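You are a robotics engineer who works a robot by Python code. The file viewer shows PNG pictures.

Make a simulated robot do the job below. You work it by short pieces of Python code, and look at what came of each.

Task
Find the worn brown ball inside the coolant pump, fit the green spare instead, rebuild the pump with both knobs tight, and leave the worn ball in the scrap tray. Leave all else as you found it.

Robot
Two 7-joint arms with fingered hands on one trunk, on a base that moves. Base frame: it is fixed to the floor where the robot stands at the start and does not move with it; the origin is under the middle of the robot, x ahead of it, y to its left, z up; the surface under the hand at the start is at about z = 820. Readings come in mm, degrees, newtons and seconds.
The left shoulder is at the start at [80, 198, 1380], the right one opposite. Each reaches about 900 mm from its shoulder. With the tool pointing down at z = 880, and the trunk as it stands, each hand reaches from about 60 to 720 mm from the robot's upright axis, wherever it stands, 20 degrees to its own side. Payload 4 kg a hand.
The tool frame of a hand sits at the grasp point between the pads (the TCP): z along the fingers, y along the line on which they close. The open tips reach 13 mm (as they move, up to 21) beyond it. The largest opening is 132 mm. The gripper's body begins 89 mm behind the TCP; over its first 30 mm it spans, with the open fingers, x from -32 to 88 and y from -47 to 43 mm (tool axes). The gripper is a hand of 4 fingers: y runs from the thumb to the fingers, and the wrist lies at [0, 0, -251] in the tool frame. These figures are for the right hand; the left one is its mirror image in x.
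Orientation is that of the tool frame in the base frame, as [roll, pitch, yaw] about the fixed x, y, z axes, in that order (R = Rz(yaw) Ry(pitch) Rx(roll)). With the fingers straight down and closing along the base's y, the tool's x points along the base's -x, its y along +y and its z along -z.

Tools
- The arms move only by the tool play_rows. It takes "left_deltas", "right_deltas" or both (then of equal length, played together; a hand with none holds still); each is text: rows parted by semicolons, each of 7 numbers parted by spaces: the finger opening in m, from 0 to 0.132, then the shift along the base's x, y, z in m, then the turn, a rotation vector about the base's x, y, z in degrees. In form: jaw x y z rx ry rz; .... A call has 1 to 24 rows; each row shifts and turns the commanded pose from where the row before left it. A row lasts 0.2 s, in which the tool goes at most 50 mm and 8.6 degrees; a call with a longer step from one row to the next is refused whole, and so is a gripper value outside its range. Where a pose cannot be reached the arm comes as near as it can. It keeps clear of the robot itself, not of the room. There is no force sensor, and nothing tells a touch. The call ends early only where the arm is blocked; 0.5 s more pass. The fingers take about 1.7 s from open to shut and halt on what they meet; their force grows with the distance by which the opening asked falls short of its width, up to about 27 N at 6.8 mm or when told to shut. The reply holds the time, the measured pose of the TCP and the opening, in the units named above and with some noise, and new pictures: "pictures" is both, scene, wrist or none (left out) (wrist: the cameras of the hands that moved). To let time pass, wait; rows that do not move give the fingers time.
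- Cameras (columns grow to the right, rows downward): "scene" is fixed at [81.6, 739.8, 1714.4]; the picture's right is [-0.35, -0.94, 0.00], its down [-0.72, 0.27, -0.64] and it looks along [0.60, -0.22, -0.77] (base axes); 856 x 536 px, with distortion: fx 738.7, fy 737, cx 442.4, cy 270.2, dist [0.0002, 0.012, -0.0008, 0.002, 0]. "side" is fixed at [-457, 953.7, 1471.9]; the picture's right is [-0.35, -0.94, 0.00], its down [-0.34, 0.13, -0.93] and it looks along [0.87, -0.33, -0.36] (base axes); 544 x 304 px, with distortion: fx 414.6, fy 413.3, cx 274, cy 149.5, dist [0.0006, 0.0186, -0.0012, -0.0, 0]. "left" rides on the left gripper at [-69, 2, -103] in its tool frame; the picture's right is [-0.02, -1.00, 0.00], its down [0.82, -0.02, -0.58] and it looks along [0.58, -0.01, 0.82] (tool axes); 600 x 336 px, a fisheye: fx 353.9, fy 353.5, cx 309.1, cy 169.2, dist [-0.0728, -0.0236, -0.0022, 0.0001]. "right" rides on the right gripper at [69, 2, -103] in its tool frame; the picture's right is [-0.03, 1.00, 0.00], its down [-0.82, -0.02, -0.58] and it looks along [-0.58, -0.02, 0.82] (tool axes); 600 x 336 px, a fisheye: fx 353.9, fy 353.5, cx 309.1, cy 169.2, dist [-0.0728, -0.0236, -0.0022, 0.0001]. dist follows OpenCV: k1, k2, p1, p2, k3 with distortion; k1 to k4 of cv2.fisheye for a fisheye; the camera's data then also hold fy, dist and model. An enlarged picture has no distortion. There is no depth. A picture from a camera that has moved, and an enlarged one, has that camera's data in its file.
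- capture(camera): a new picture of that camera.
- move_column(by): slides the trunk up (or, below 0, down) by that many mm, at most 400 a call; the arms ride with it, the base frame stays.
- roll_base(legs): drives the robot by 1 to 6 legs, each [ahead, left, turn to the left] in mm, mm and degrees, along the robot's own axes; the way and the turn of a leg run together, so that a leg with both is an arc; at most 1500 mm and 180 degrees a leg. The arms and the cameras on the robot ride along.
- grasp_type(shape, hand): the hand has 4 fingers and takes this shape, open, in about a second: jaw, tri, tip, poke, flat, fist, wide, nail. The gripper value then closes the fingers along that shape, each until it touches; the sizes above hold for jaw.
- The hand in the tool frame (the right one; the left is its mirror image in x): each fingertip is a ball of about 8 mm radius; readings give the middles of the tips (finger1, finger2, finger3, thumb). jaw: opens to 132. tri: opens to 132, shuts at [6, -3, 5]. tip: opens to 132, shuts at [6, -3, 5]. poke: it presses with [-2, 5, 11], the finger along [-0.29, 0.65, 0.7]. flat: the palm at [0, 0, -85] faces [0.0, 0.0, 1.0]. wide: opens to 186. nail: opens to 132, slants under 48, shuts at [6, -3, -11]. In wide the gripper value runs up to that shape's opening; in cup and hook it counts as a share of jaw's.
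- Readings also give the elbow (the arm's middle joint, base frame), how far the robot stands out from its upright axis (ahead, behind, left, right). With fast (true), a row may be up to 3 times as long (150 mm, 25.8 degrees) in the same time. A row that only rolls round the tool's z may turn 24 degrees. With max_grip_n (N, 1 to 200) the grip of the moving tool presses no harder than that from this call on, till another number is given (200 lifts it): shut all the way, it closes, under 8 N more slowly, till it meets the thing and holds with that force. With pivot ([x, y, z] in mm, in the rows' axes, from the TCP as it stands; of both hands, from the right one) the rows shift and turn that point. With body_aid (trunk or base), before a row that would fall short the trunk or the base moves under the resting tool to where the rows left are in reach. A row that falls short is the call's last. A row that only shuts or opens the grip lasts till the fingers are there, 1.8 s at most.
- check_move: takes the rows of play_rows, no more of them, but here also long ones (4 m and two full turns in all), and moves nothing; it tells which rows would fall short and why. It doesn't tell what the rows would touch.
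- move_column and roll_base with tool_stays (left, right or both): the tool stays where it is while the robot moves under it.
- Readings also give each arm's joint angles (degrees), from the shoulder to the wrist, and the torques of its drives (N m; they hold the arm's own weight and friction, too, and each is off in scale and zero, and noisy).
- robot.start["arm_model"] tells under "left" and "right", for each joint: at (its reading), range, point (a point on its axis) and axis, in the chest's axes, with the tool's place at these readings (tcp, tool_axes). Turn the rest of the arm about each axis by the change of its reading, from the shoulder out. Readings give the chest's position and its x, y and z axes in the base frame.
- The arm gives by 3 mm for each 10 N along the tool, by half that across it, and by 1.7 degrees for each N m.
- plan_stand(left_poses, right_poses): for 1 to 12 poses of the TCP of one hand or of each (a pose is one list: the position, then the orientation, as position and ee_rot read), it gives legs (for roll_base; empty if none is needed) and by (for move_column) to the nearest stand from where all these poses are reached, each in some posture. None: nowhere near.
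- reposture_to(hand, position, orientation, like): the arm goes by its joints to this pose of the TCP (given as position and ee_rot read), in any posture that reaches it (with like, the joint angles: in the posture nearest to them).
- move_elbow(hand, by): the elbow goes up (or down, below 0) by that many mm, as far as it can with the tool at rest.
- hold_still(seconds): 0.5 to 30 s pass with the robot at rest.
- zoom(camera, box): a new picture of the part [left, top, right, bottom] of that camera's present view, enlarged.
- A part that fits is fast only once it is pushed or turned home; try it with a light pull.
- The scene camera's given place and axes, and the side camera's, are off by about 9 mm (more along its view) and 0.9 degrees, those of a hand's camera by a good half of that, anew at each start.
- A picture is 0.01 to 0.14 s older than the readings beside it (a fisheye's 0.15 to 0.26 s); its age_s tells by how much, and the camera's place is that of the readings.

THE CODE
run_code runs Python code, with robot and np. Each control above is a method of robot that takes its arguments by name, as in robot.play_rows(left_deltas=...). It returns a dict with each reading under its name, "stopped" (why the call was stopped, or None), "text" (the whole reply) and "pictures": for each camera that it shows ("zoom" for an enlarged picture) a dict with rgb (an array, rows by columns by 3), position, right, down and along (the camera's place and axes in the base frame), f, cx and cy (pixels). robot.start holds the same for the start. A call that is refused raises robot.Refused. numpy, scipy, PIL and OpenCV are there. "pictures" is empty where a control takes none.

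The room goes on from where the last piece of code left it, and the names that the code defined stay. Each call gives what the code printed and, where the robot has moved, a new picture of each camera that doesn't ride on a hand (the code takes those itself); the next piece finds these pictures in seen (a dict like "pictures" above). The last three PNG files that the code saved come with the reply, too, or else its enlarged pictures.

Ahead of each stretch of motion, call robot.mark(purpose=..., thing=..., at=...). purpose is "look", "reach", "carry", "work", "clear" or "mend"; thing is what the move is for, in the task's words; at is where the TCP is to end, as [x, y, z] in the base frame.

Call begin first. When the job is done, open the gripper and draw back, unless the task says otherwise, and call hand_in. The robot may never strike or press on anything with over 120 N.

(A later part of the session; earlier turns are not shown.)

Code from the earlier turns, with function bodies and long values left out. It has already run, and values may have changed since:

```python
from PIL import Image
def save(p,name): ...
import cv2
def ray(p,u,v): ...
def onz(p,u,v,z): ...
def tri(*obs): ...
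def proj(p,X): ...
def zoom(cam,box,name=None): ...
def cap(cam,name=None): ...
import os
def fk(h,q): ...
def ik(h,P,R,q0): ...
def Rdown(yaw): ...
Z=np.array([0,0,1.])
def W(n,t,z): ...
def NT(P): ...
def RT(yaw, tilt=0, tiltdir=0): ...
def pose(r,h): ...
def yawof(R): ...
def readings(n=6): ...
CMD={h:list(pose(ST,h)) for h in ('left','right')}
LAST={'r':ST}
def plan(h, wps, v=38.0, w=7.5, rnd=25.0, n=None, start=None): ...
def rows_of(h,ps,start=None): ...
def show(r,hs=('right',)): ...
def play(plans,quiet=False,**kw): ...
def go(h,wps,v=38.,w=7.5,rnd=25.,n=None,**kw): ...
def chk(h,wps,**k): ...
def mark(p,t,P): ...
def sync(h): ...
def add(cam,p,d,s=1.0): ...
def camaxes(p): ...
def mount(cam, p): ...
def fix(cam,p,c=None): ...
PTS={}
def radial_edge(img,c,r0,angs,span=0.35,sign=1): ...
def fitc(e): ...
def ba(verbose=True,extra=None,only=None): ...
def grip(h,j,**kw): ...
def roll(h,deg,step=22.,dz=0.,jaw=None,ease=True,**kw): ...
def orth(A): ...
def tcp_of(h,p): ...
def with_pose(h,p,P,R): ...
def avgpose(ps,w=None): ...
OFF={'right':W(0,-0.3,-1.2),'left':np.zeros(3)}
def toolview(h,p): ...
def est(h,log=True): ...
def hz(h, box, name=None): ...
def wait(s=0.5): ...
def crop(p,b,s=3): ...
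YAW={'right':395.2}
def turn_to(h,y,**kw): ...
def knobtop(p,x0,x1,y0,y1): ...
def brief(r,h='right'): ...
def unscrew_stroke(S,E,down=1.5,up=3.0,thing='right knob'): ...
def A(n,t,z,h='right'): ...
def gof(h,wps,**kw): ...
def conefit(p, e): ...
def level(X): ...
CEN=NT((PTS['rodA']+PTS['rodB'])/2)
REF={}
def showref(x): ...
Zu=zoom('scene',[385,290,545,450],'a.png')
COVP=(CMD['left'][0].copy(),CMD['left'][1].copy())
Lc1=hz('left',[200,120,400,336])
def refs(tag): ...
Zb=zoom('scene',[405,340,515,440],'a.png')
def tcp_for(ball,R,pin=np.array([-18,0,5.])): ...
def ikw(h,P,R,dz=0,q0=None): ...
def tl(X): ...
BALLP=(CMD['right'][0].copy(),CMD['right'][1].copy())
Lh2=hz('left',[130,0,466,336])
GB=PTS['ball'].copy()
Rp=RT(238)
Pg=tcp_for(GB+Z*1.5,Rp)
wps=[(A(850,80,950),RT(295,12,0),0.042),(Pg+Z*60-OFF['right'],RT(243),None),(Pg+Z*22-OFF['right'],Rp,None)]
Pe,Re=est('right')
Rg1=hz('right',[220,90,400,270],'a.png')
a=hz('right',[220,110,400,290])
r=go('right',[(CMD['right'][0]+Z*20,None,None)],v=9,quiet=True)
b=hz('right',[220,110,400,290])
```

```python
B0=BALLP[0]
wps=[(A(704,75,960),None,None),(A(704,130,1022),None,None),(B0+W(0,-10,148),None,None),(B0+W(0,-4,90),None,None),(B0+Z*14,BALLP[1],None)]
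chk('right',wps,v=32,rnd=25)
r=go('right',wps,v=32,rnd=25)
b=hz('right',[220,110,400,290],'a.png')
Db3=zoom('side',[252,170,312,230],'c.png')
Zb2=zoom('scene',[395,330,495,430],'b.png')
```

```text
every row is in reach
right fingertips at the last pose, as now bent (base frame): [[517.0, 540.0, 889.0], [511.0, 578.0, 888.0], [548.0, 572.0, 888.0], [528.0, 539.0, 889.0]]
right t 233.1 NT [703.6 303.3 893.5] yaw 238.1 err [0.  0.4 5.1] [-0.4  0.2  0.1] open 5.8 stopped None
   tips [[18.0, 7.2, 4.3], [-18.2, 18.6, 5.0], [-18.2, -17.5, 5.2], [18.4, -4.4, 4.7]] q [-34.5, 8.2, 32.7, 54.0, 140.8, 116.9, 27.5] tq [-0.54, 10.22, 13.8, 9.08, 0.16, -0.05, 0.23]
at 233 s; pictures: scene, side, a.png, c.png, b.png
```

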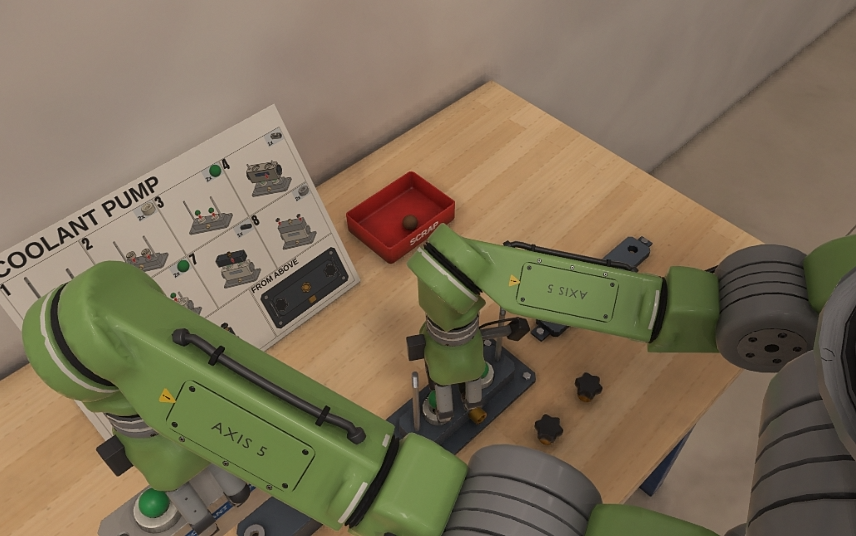

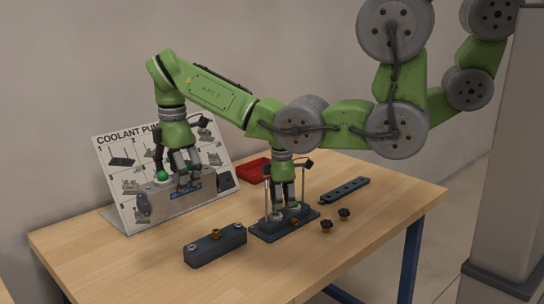

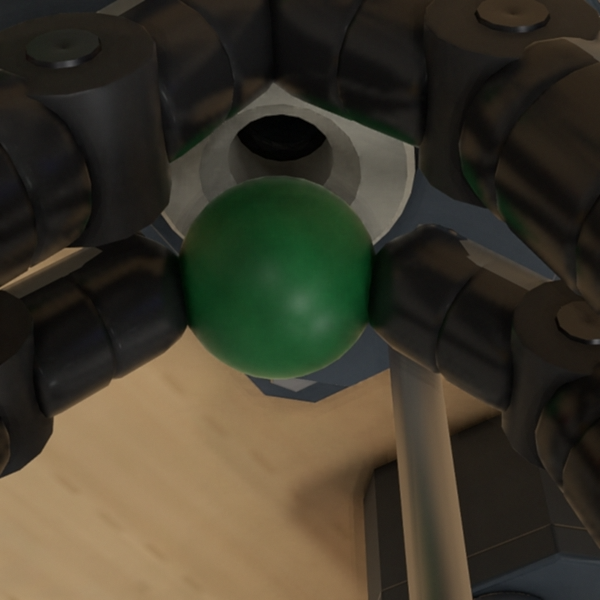

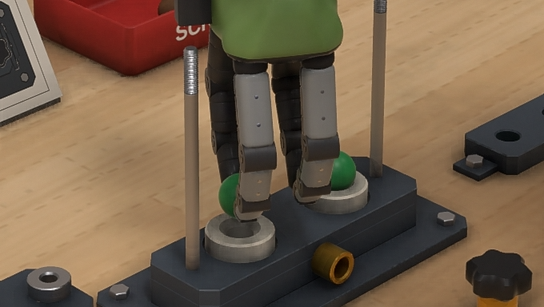

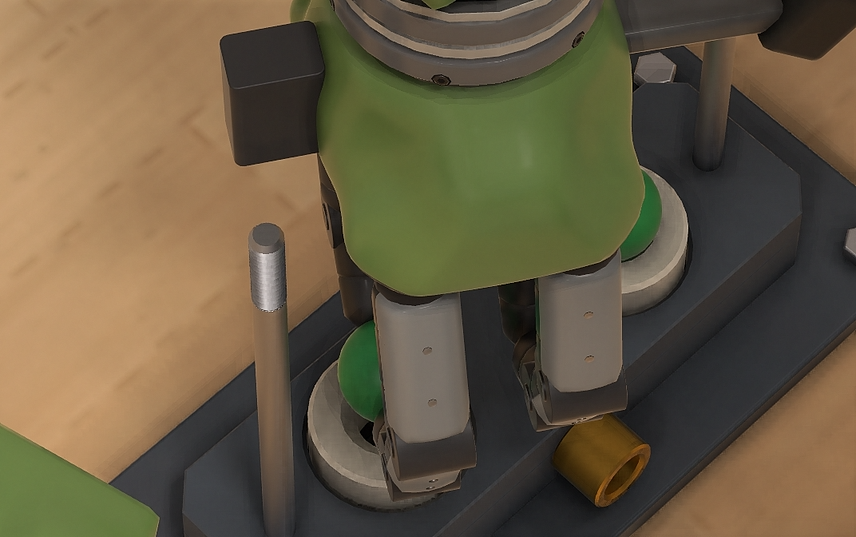

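```python
dx=BALLP[1][:,0]*1.5
r=go('right',[(B0+dx+Z*6,None,None),(B0+dx+Z*0.2,None,None)],v=6,rnd=3,quiet=True);brief(r)
a=hz('right',[220,110,400,290])
mark('clear','green spare ball',W(700,20,1040))
r=grip('right',0.040,quiet=True);brief(r)
b=hz('right',[220,110,400,290])
Image.fromarray(np.hstack([a['rgb'],b['rgb']])).save('a.png')
```

```text
t 234.4 [703.8 302.9 880.8] cmd [702.8 301.7 874.6] yaw 238.0 tips y [7.2, 18.6, -17.5, -4.4] tq [-0.45, 10.3, 13.41, 8.98, 0.16, 0.02, 0.23] chest z 1425.8 
  t 235.4 [703.6 302.7 880.7] cmd [702.8 301.7 874.6] yaw 238.0 tips y [28.1, 27.7, -28.0, -28.0] tq [-0.99, 10.31, 13.14, 8.9, 0.09, 0.0, 0.2] chest z 1425.8
at 235 s; pictures: scene, side, a.png
```

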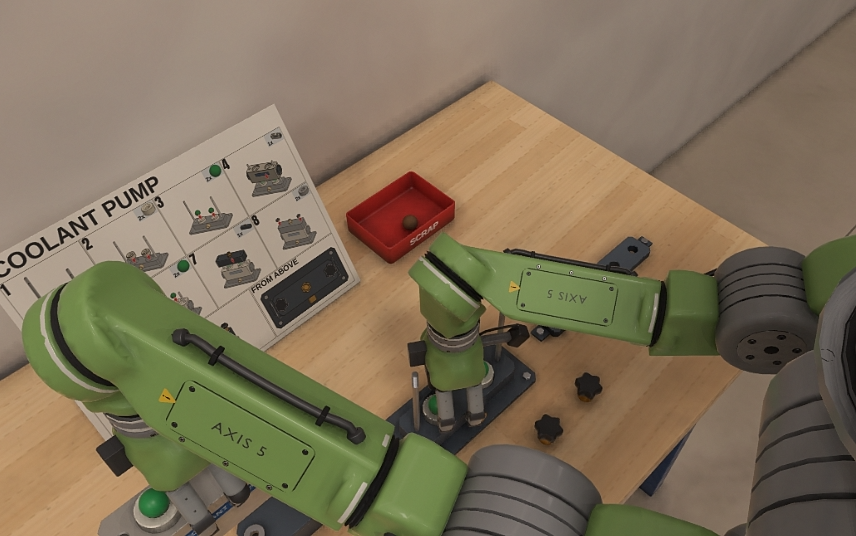

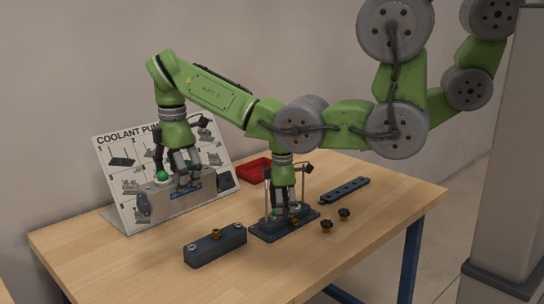

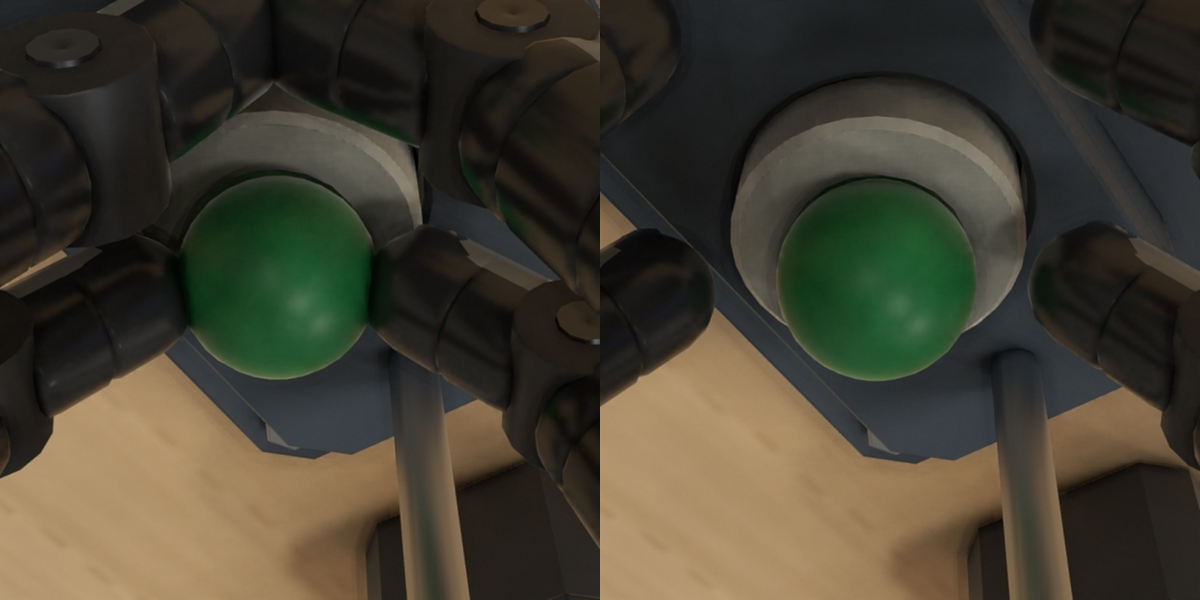

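```python
WAITR=(W(699.8,19.7,1035.5),RT(270))
wps=[(CMD['right'][0]+W(0,-2,60),None,None),(CMD['right'][0]+W(0,-8,146),None,None),(WAITR[0],WAITR[1],0.046)]
r=go('right',wps,v=34,rnd=20,quiet=True);brief(r);YAW['right']=270
Zb4=zoom('scene',[405,340,515,440]);Db4=zoom('side',[262,195,312,228])
Image.fromarray(np.vstack([Zb['rgb'][80:480],Zb4['rgb'][80:480]])).save('d.png')
B3=REF['body3']['cmd']
mark('carry','pump body',W(CEN[0],CEN[1],916))
wps=[(B3[0]+Z*14,B3[1],None),(B3[0],None,None)]
r=go('left',wps,v=27,rnd=8)
wait(1.0)
x=refs('body4');y=REF['body3']
def blend(a,b):
    ga=a['rgb'].mean(2);gb=b['rgb'].mean(2)
    return np.clip(np.stack([ga,gb,gb],2)*1.3,0,255).astype(np.uint8)
Image.fromarray(blend(y['s'],x['s'])).save('a.png')
Image.fromarray(np.hstack([blend(y['r'],x['r']),blend(y['l'],x['l'])])).save('b.png')
Image.fromarray(np.vstack([Zb['rgb'][80:480],Zb4['rgb'][80:480]])).save('c.png');os.remove('d.png')
```

```text
t 238.9 [ 702.4   20.7 1040.5] cmd [ 699.8   19.7 1035.5] yaw 270.3 tips y [31.4, 29.3, -31.1, -29.9] tq [-0.27, 6.08, 15.1, 8.87, -0.02, -0.06, 0.15] chest z 1432.5 
left t 243.1 NT [ 711.4  280.1 1055.5] yaw 90.0 err [-3.3  0.6  4. ] [-0.1 -0.1 -0.2] open 49.5 stopped None
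   tips [[-17.9, 32.5, 4.1], [17.5, 32.1, 3.0], [17.5, -32.9, 5.8], [-17.9, -33.2, 4.8]] q [-21.1, -17.0, 86.8, 40.8, 56.1, -142.9, 76.9] tq [-0.46, 15.72, 17.37, 9.18, -0.05, 0.11, -0.13]
at 244 s; pictures: scene, side, a.png, b.png, c.png
```

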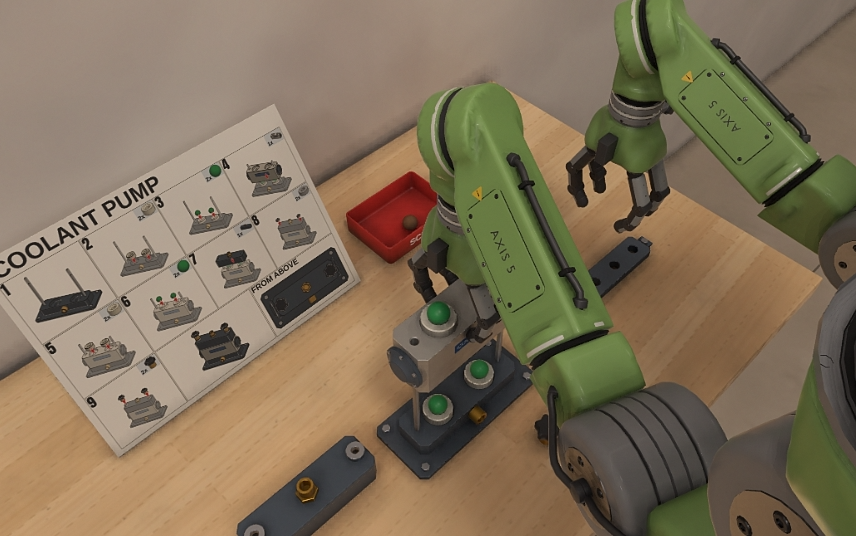

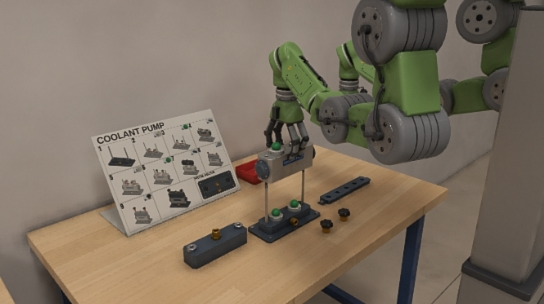

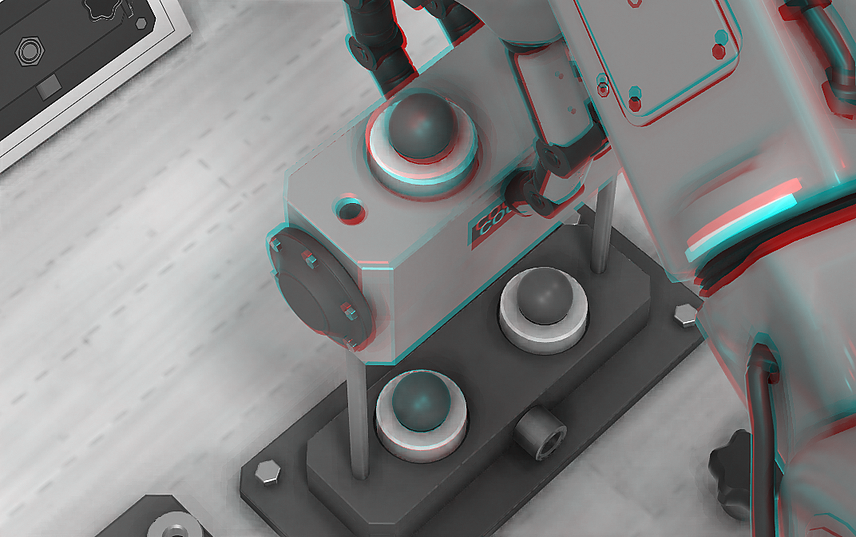

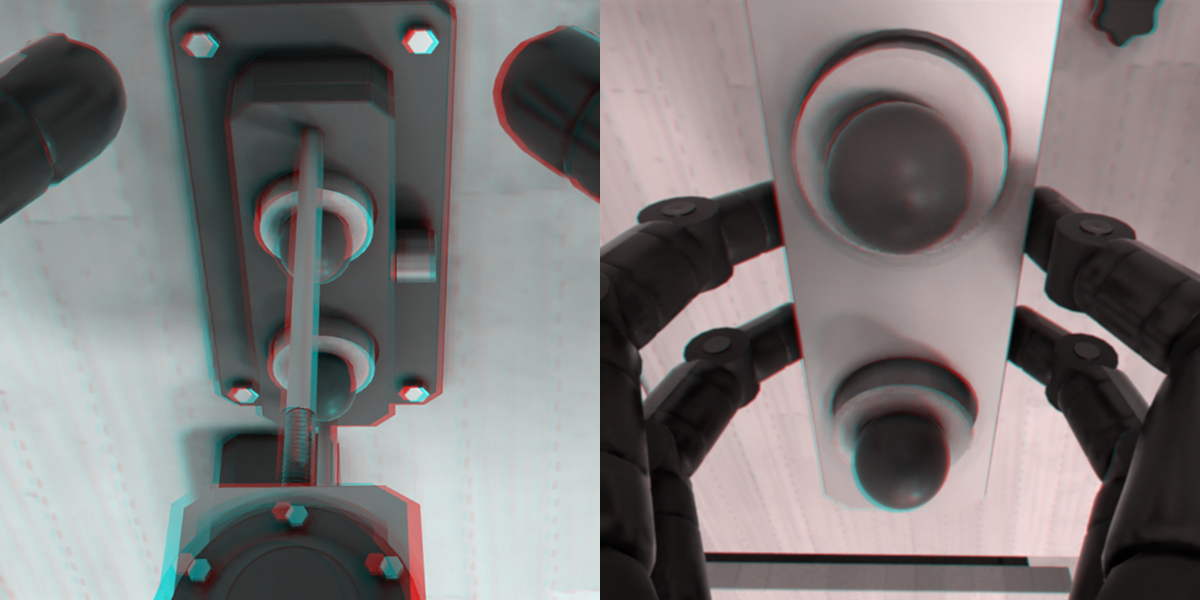

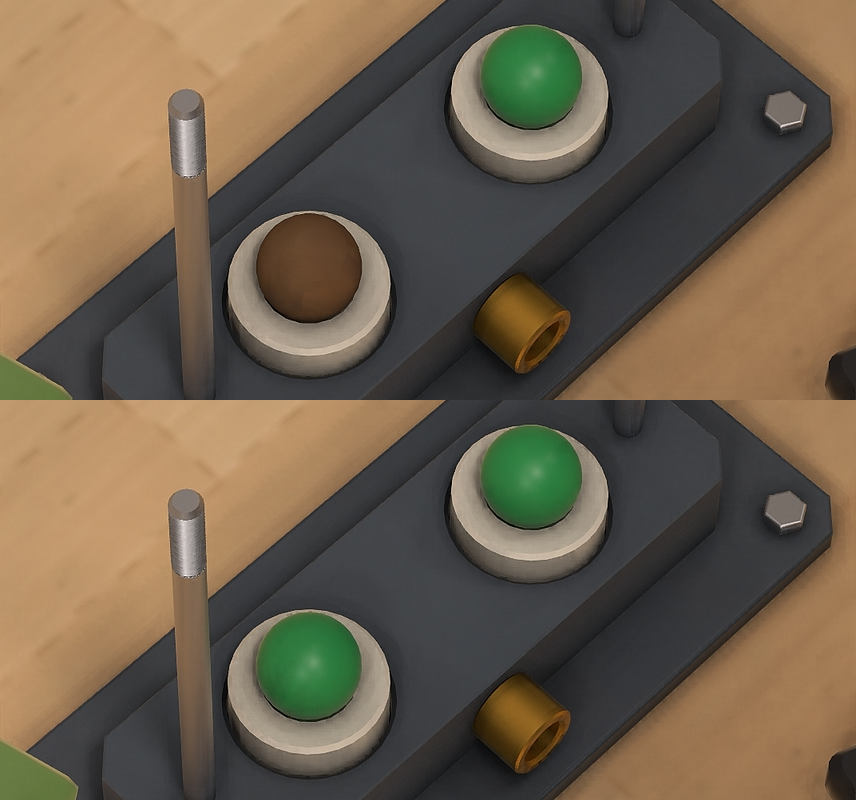

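```python
Zh=zoom('scene',[385,305,455,400],'a.png');Dh=zoom('side',[252,140,318,192],'b.png');Rh=hz('right',[255,235,350,336],'c.png')
def track(a,b,pt,w=14,s=25):
    ga=a['rgb'].mean(2).astype(np.float32);gb=b['rgb'].mean(2).astype(np.float32);u,v=int(pt[0]),int(pt[1])
    T=ga[v-w:v+w+1,u-w:u+w+1];y0=max(v-w-s,0);x0=max(u-w-s,0);S=gb[y0:v+w+s+1,x0:u+w+s+1]
    m=cv2.matchTemplate(S,T,cv2.TM_CCOEFF_NORMED);j,i=np.unravel_index(m.argmax(),m.shape)
    def sp(a,b,c): return 0.5*(a-c)/(a-2*b+c)
    di=sp(*m[j,i-1:i+2]) if 0<i<m.shape[1]-1 else 0;dj=sp(*m[j-1:j+2,i]) if 0<j<m.shape[0]-1 else 0
    return np.array([x0+i+di+w+pt[0]-u,y0+j+dj+w+pt[1]-v]),round(float(m.max()),2)
for nm,ps,pd in [('hole',(347,206),(202,82)),('ball',(419,122),(233,51))]:
    a,qa=track(y['s'],x['s'],ps,w=20 if nm=='hole' else 40);b,qb=track(y['d'],x['d'],pd,w=10 if nm=='hole' else 16)
    print(nm,NT(tri((fix('scene',y['s']),*ps),(fix('side',y['d']),*pd))[0]),NT(tri((fix('scene',x['s']),*a),(fix('side',x['d']),*b))[0]),a-ps,b-pd,qa,qb)
z=REF['body0'];print('rest ball',NT(tri((fix('scene',z['s']),419,166),(fix('side',z['d']),242,132))[0]),'hole',NT(onz(fix('scene',z['s']),343,257,928)))
```

```text
hole [ 713.7  356.5 1061.1] [ 711.1  356.7 1060.4] [4.4 5.6] [1.9 1.6] 0.97 0.88
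ball [ 713.5  320.5 1079.1] [ 710.6  320.9 1078.8] [4.7 5.7] [2.  1.3] 0.95 0.95
rest ball [713.4 319.8 942.6] hole [711.8 357.5 928. ]
at 244 s; pictures: a.png, b.png, c.png
```

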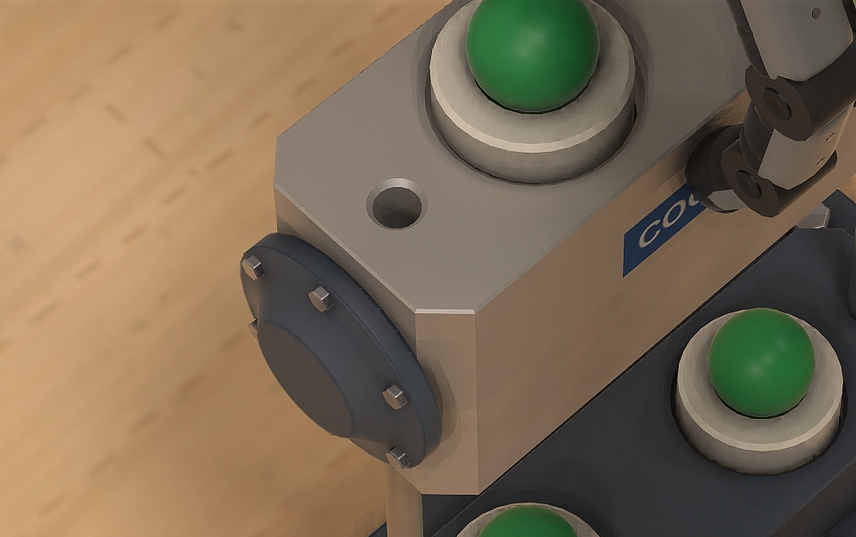

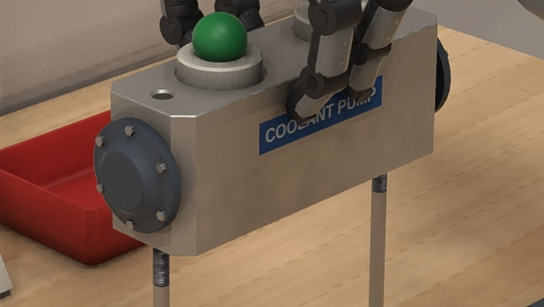

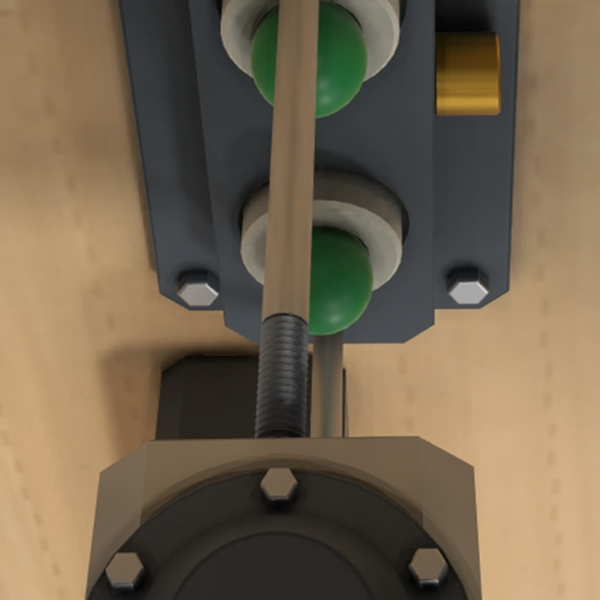

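```python
r=go('left',[(CMD['left'][0]+W(2.1,-0.4,-1),None,None)],n=2,quiet=True);brief(r,'left')
x=refs('body5')
for nm,ps,pd in [('hole',(347,206),(202,82)),('ball',(419,122),(233,51))]:
    a,qa=track(y['s'],x['s'],ps,w=20 if nm=='hole' else 40);b,qb=track(y['d'],x['d'],pd,w=10 if nm=='hole' else 16)
    Xh=NT(tri((fix('scene',x['s']),*a),(fix('side',x['d']),*b))[0]);print(nm,Xh,qa,qb)
    if nm=='hole': eh=Xh[:2]-[713.5,356.3]
if np.linalg.norm(eh)<1.3:
    r=go('left',[(CMD['left'][0]+W(0,0,-14),None,None)],v=4,quiet=True);brief(r,'left')
showref(refs('body6'))
```

```text
t 244.9 [ 713.2  280.4 1052.2] cmd [ 716.8  279.  1050.5] yaw 89.9 tips y [32.5, 32.1, -32.9, -33.2] tq [-0.2, 16.9, 17.66, 9.16, 0.01, -0.02, -0.01] chest z 1417.9 
hole [ 712.6  357.4 1059.5] 0.97 0.89
ball [ 712.1  321.5 1077.8] 0.95 0.96
at 245 s; pictures: scene, side, a.png, b.png, c.png
```

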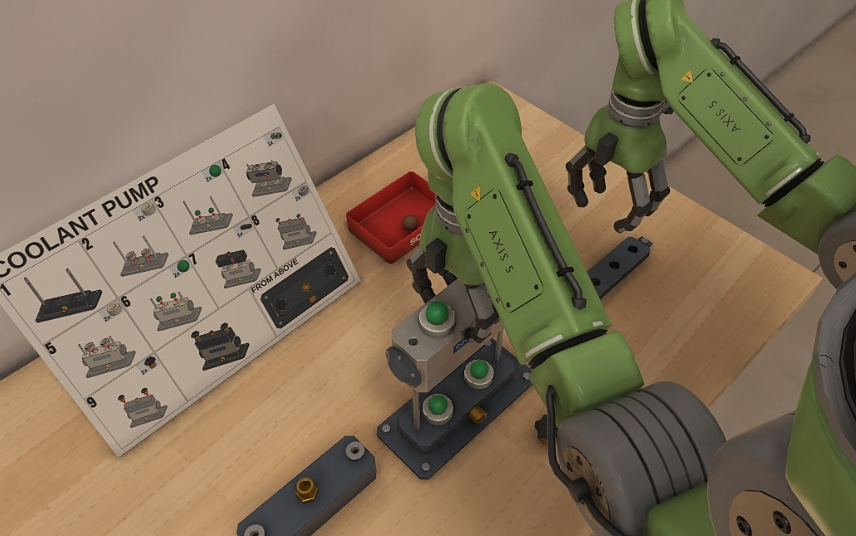

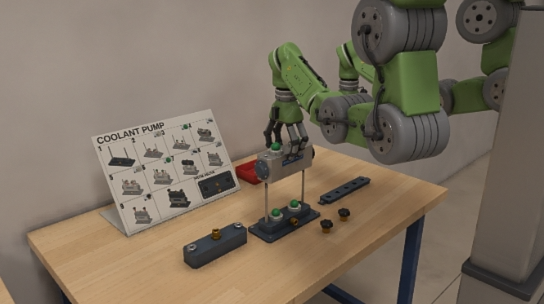

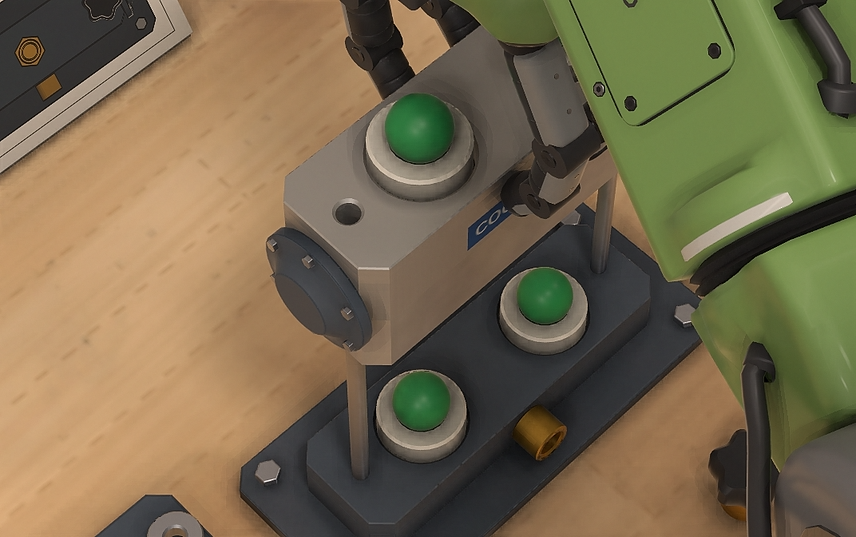

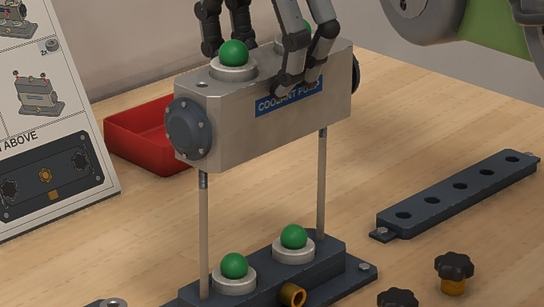

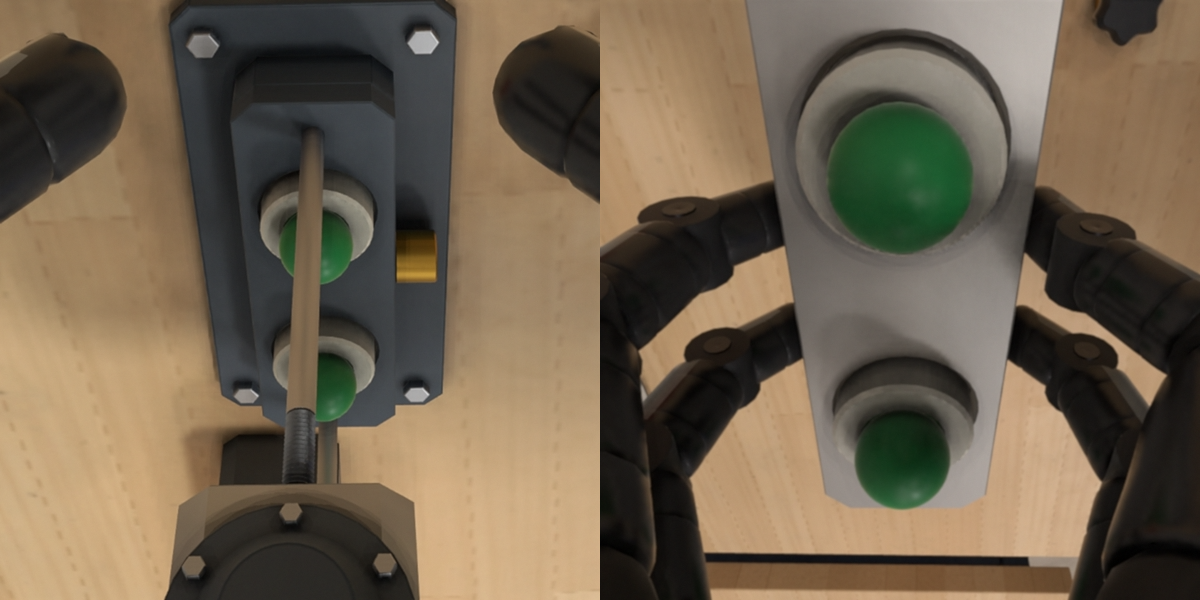

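```python
p0=CMD['left'][0]+W(0.7,-1.0,0)
r=go('left',[(p0-Z*1,None,None),(p0-Z*15,None,None)],v=3.5,rnd=0,quiet=True);brief(r,'left')
showref(refs('body6'))
```

```text
t 246.8 [ 714.1  280.  1037.3] cmd [ 717.5  278.  1035.5] yaw 89.9 tips y [31.9, 32.1, -32.9, -33.2] tq [-0.45, 17.09, 17.88, 8.9, 0.11, 0.22, 0.05] chest z 1417.9
at 247 s; pictures: scene, side, a.png, b.png, c.png
```

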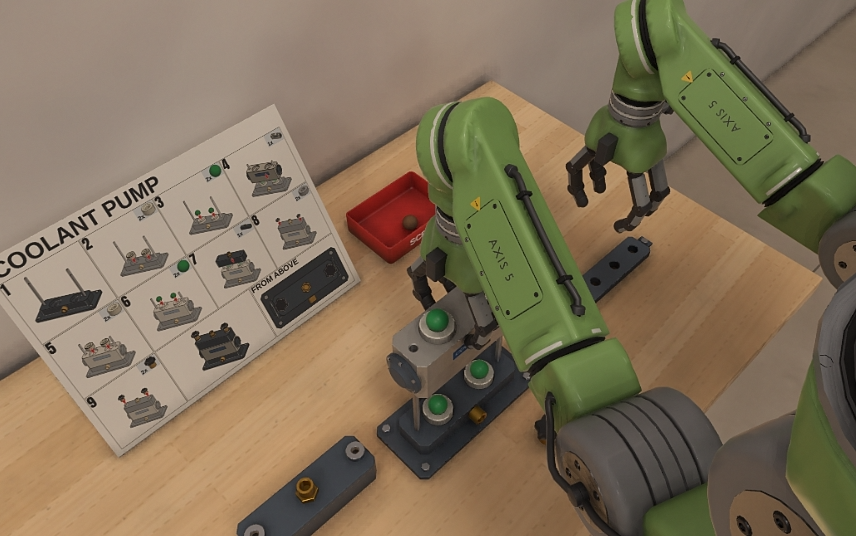

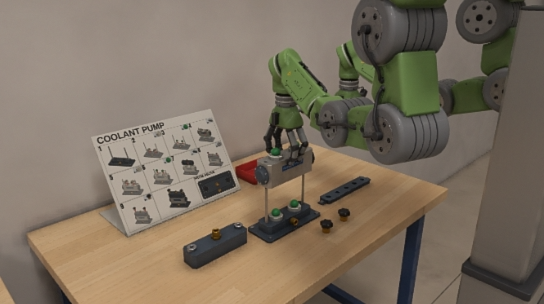

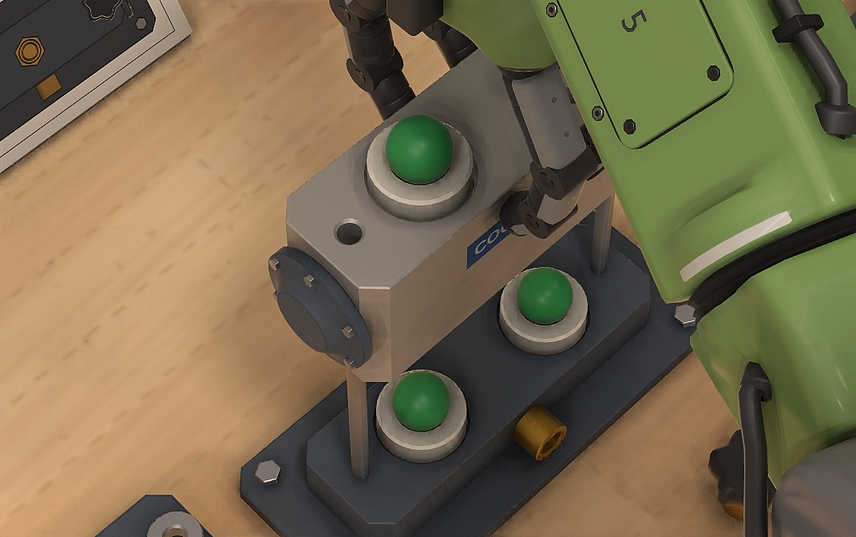

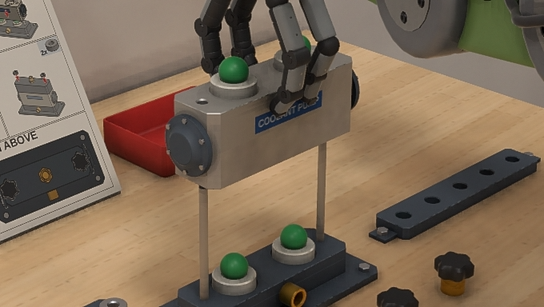

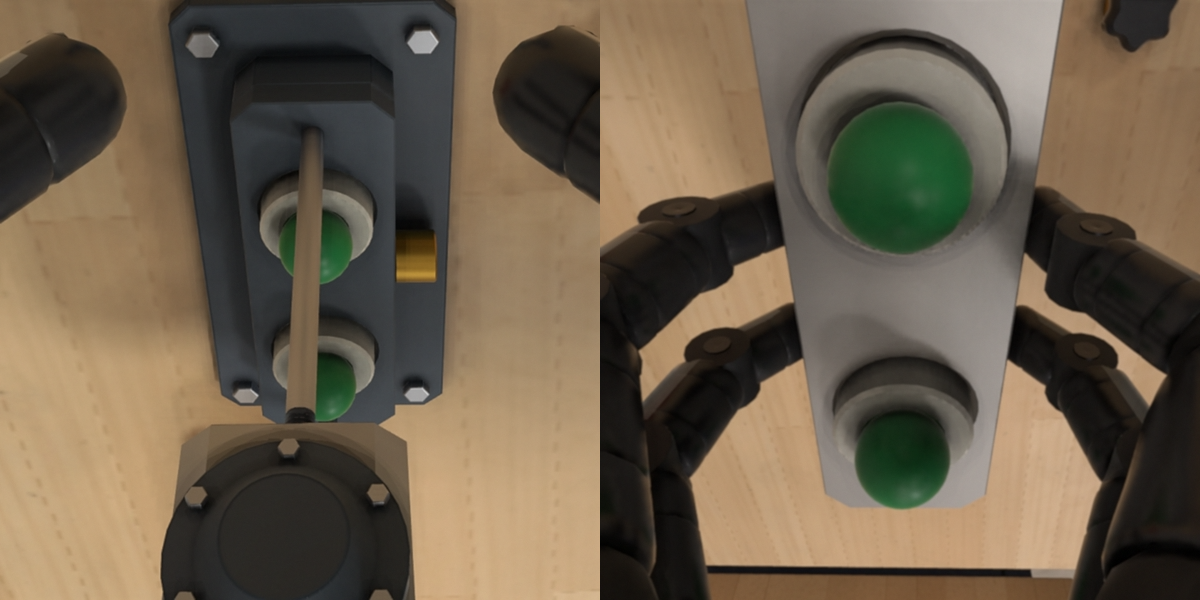

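```python
p=CMD['left'][0].copy();p[2]=914.5+16
r=go('left',[(p,None,None)],v=13,quiet=True);brief(r,'left')
def refs(tag):
    REF[tag]={'s':zoom('scene',[370,330,510,480]),'d':zoom('side',[240,150,330,245]),'r':hz('right',[225,170,375,336]),'l':hz('left',[130,0,466,336]),'cmd':(CMD['left'][0].copy(),CMD['left'][1].copy()),'rd':pose(LAST['r'],'left')}
    return REF[tag]
showref(refs('body7'))
```

```text
t 249.5 [713.3 279.9 932.3] cmd [717.5 278.  930.5] yaw 89.8 tips y [32.5, 32.1, -32.9, -33.2] tq [-0.05, 16.65, 17.65, 9.41, -0.03, 0.16, -0.03] chest z 1417.9
at 249 s; pictures: scene, side, a.png, b.png, c.png
```

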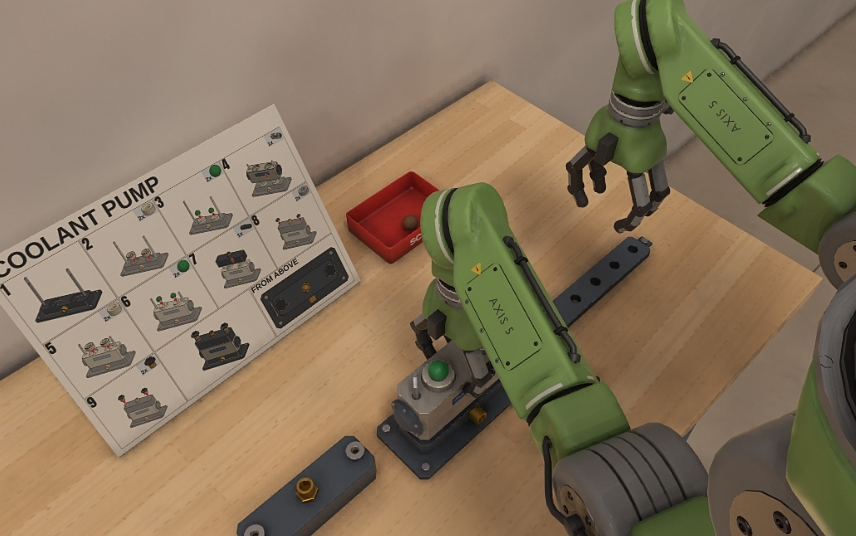

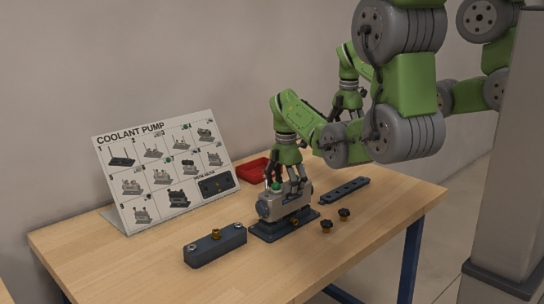

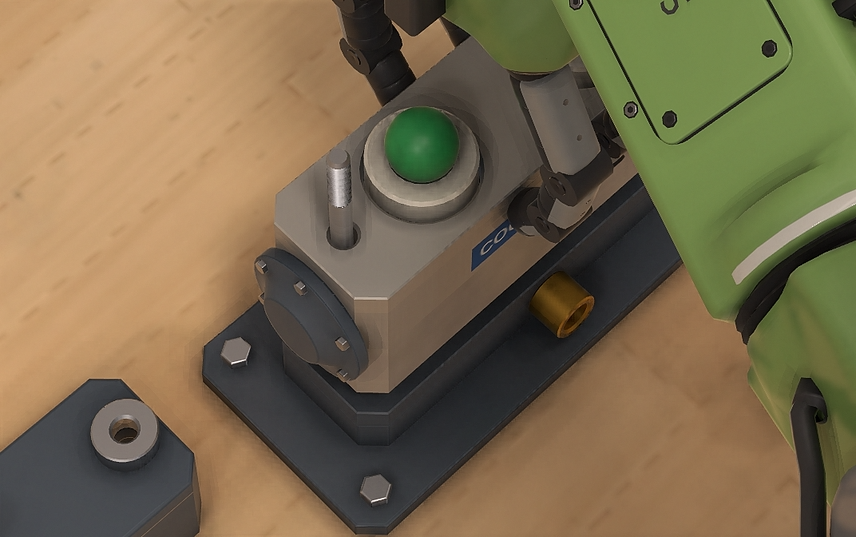

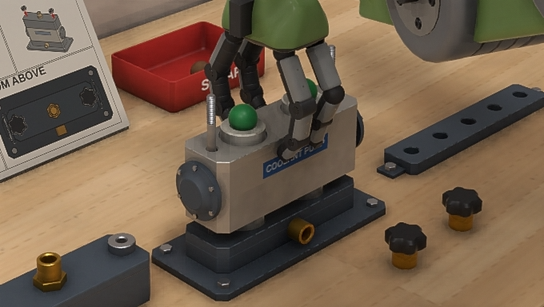

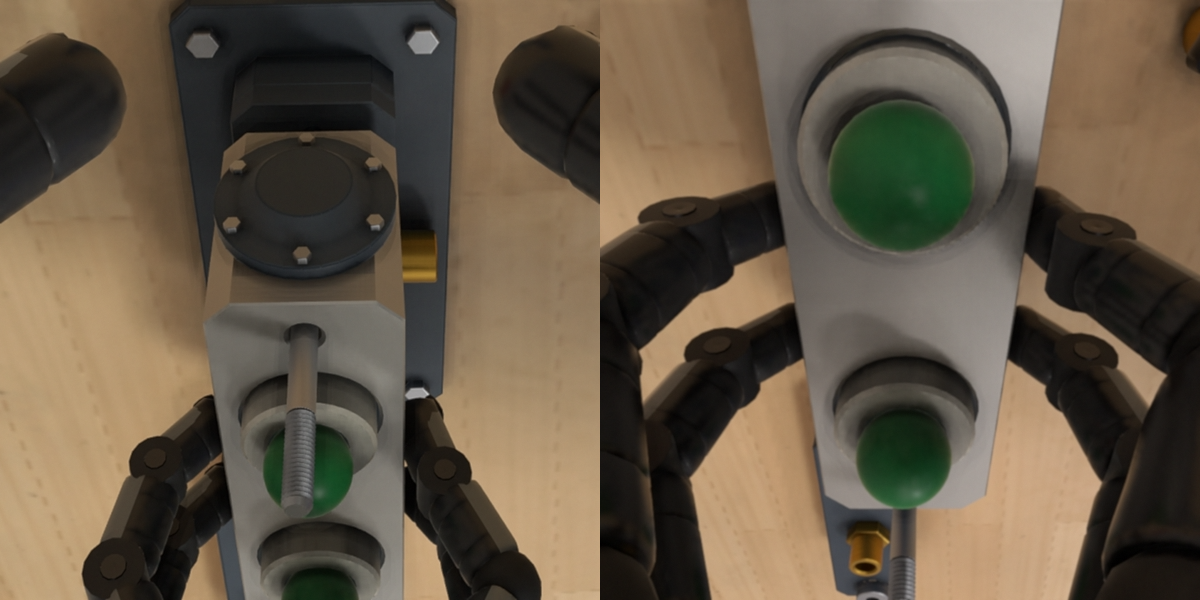

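```python
r=go('left',[(CMD['left'][0]+W(0.2,0,-17.5),None,None)],v=5,quiet=True);brief(r,'left')
x=refs('body8');z=REF['body0']
for ps in [(419,166),(343,257),(370,322)]: print(track(z['s'],x['s'],ps,w=25)[0]-ps)
for pd in [(242,132),(200,204),(226,178)]: print(track(z['d'],x['d'],pd,w=12)[0]-pd)
Image.fromarray(blend(z['s'],x['s'])).save('a.png');Image.fromarray(blend(z['d'],x['d'])).save('b.png');save(x['r'],'c.png')
```

```text
t 250.8 [713.3 279.2 917.5] cmd [717.7 278.  913. ] yaw 89.8 tips y [32.5, 32.1, -33.3, -33.2] tq [0.16, 15.12, 15.95, 8.1, 0.31, 0.26, -0.01] chest z 1418.0 
[ 1.5 -1.5]
[ 0.6 -1.7]
[ 0.6 -1.7]
[ 1.2 -0.3]
[-0.  -0.5]
[ 0.2 -0.6]
at 251 s; pictures: scene, side, a.png, b.png, c.png
```

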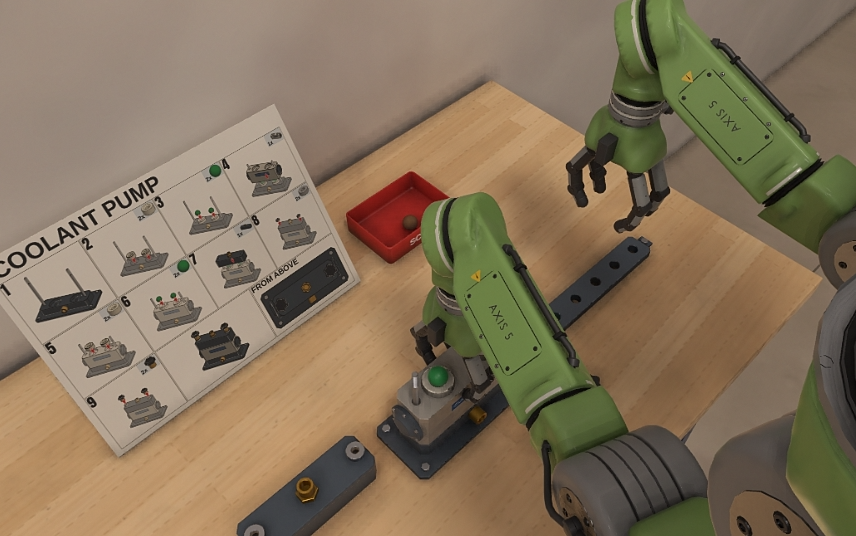

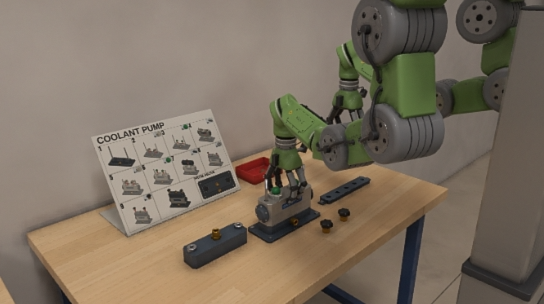

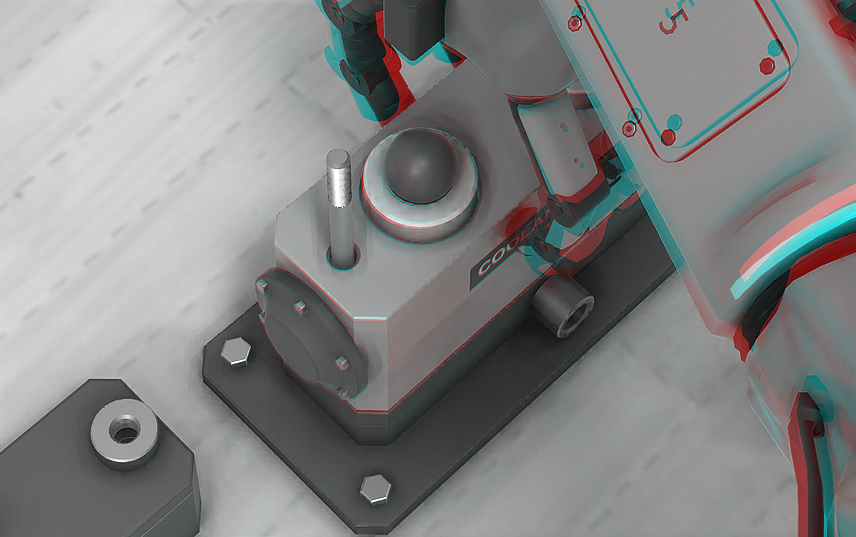

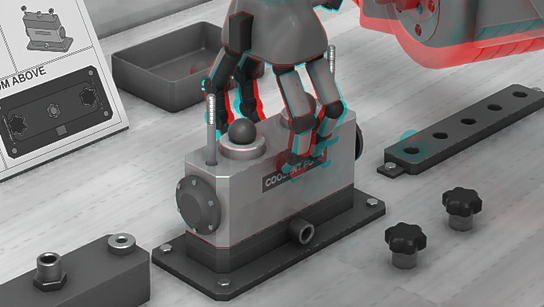

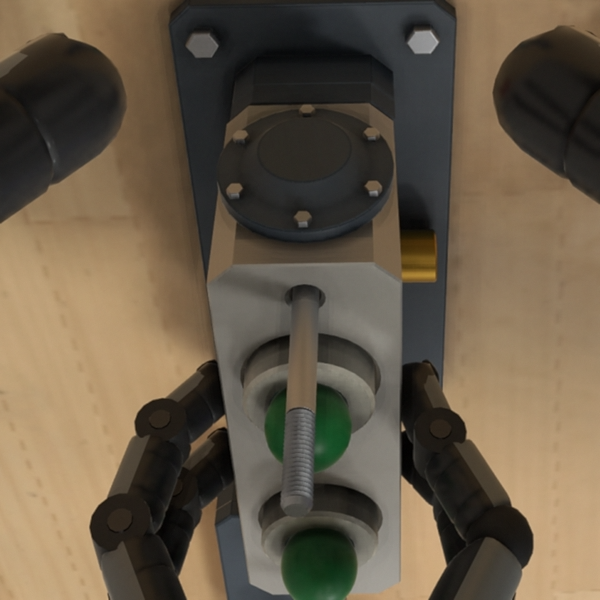

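```python
r=go('left',[(CMD['left'][0]+W(0,0,-2.5),None,None)],n=2,quiet=True);brief(r,'left')
mark('clear','pump body',CMD['left'][0]+Z*100)
r=grip('left',0.070,quiet=True);brief(r,'left')
x=refs('body9')
for ps in [(419,166),(343,257),(370,322)]: print(track(z['s'],x['s'],ps,w=25)[0]-ps)
for pd in [(242,132),(200,204),(226,178)]: print(track(z['d'],x['d'],pd,w=12)[0]-pd)
mark('reach','pump cover',W(740,515,849))
Pc=COVP[0]+W(1.5,-1.2,0)
wps=[(CMD['left'][0]+Z*105,None,None),(A(722,440,1020,'left'),None,None),(Pc+Z*80,None,0.072),(Pc+Z*1.0,COVP[1],None)]
r=go('left',wps,v=36,rnd=35,quiet=True);brief(r,'left')
Lc2=hz('left',[200,120,400,336])
Image.fromarray(blend(Lc1,Lc2)).save('a.png')
for p_ in [(284,272),(290,520),(193,515),(392,517)]: print(track(Lc1,Lc2,p_,w=30)[0]-p_)
Zu2=zoom('scene',[385,290,545,450]);Image.fromarray(blend(Zu,Zu2)).save('b.png');save(Zu2,'c.png')
```

```text
t 251.5 [713.7 279.2 917. ] cmd [717.7 278.  910.5] yaw 89.9 tips y [30.4, 29.8, -30.0, -30.8] tq [-0.24, 11.64, 11.98, 5.96, 0.38, 0.2, -0.05] chest z 1417.4 
  t 253.5 [714.3 279.7 912.4] cmd [717.7 278.  910.5] yaw 89.9 tips y [43.4, 43.3, -43.2, -43.5] tq [-0.01, 11.35, 11.59, 5.19, -0.04, 0.03, -0.07] chest z 1417.3 
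[ 0.4 -2.3]
[-0.1 -2.3]
[-0.4 -2.6]
[ 0.2 -0.6]
[-0.2 -0.6]
[ 0.  -0.7]
  t 257.3 [738.9 514.1 847.2] cmd [742.7 513.2 848.3] yaw 89.9 tips y [43.4, 43.3, -44.5, -43.5] tq [-0.07, 11.31, 11.1, 5.44, -0.05, 0.02, -0.02] chest z 1412.4 
[-1.5  6.2]
[-1.1  6.5]
[-2.  6.]
[-0.8  5.9]
at 257 s; pictures: scene, side, a.png, b.png, c.png
```

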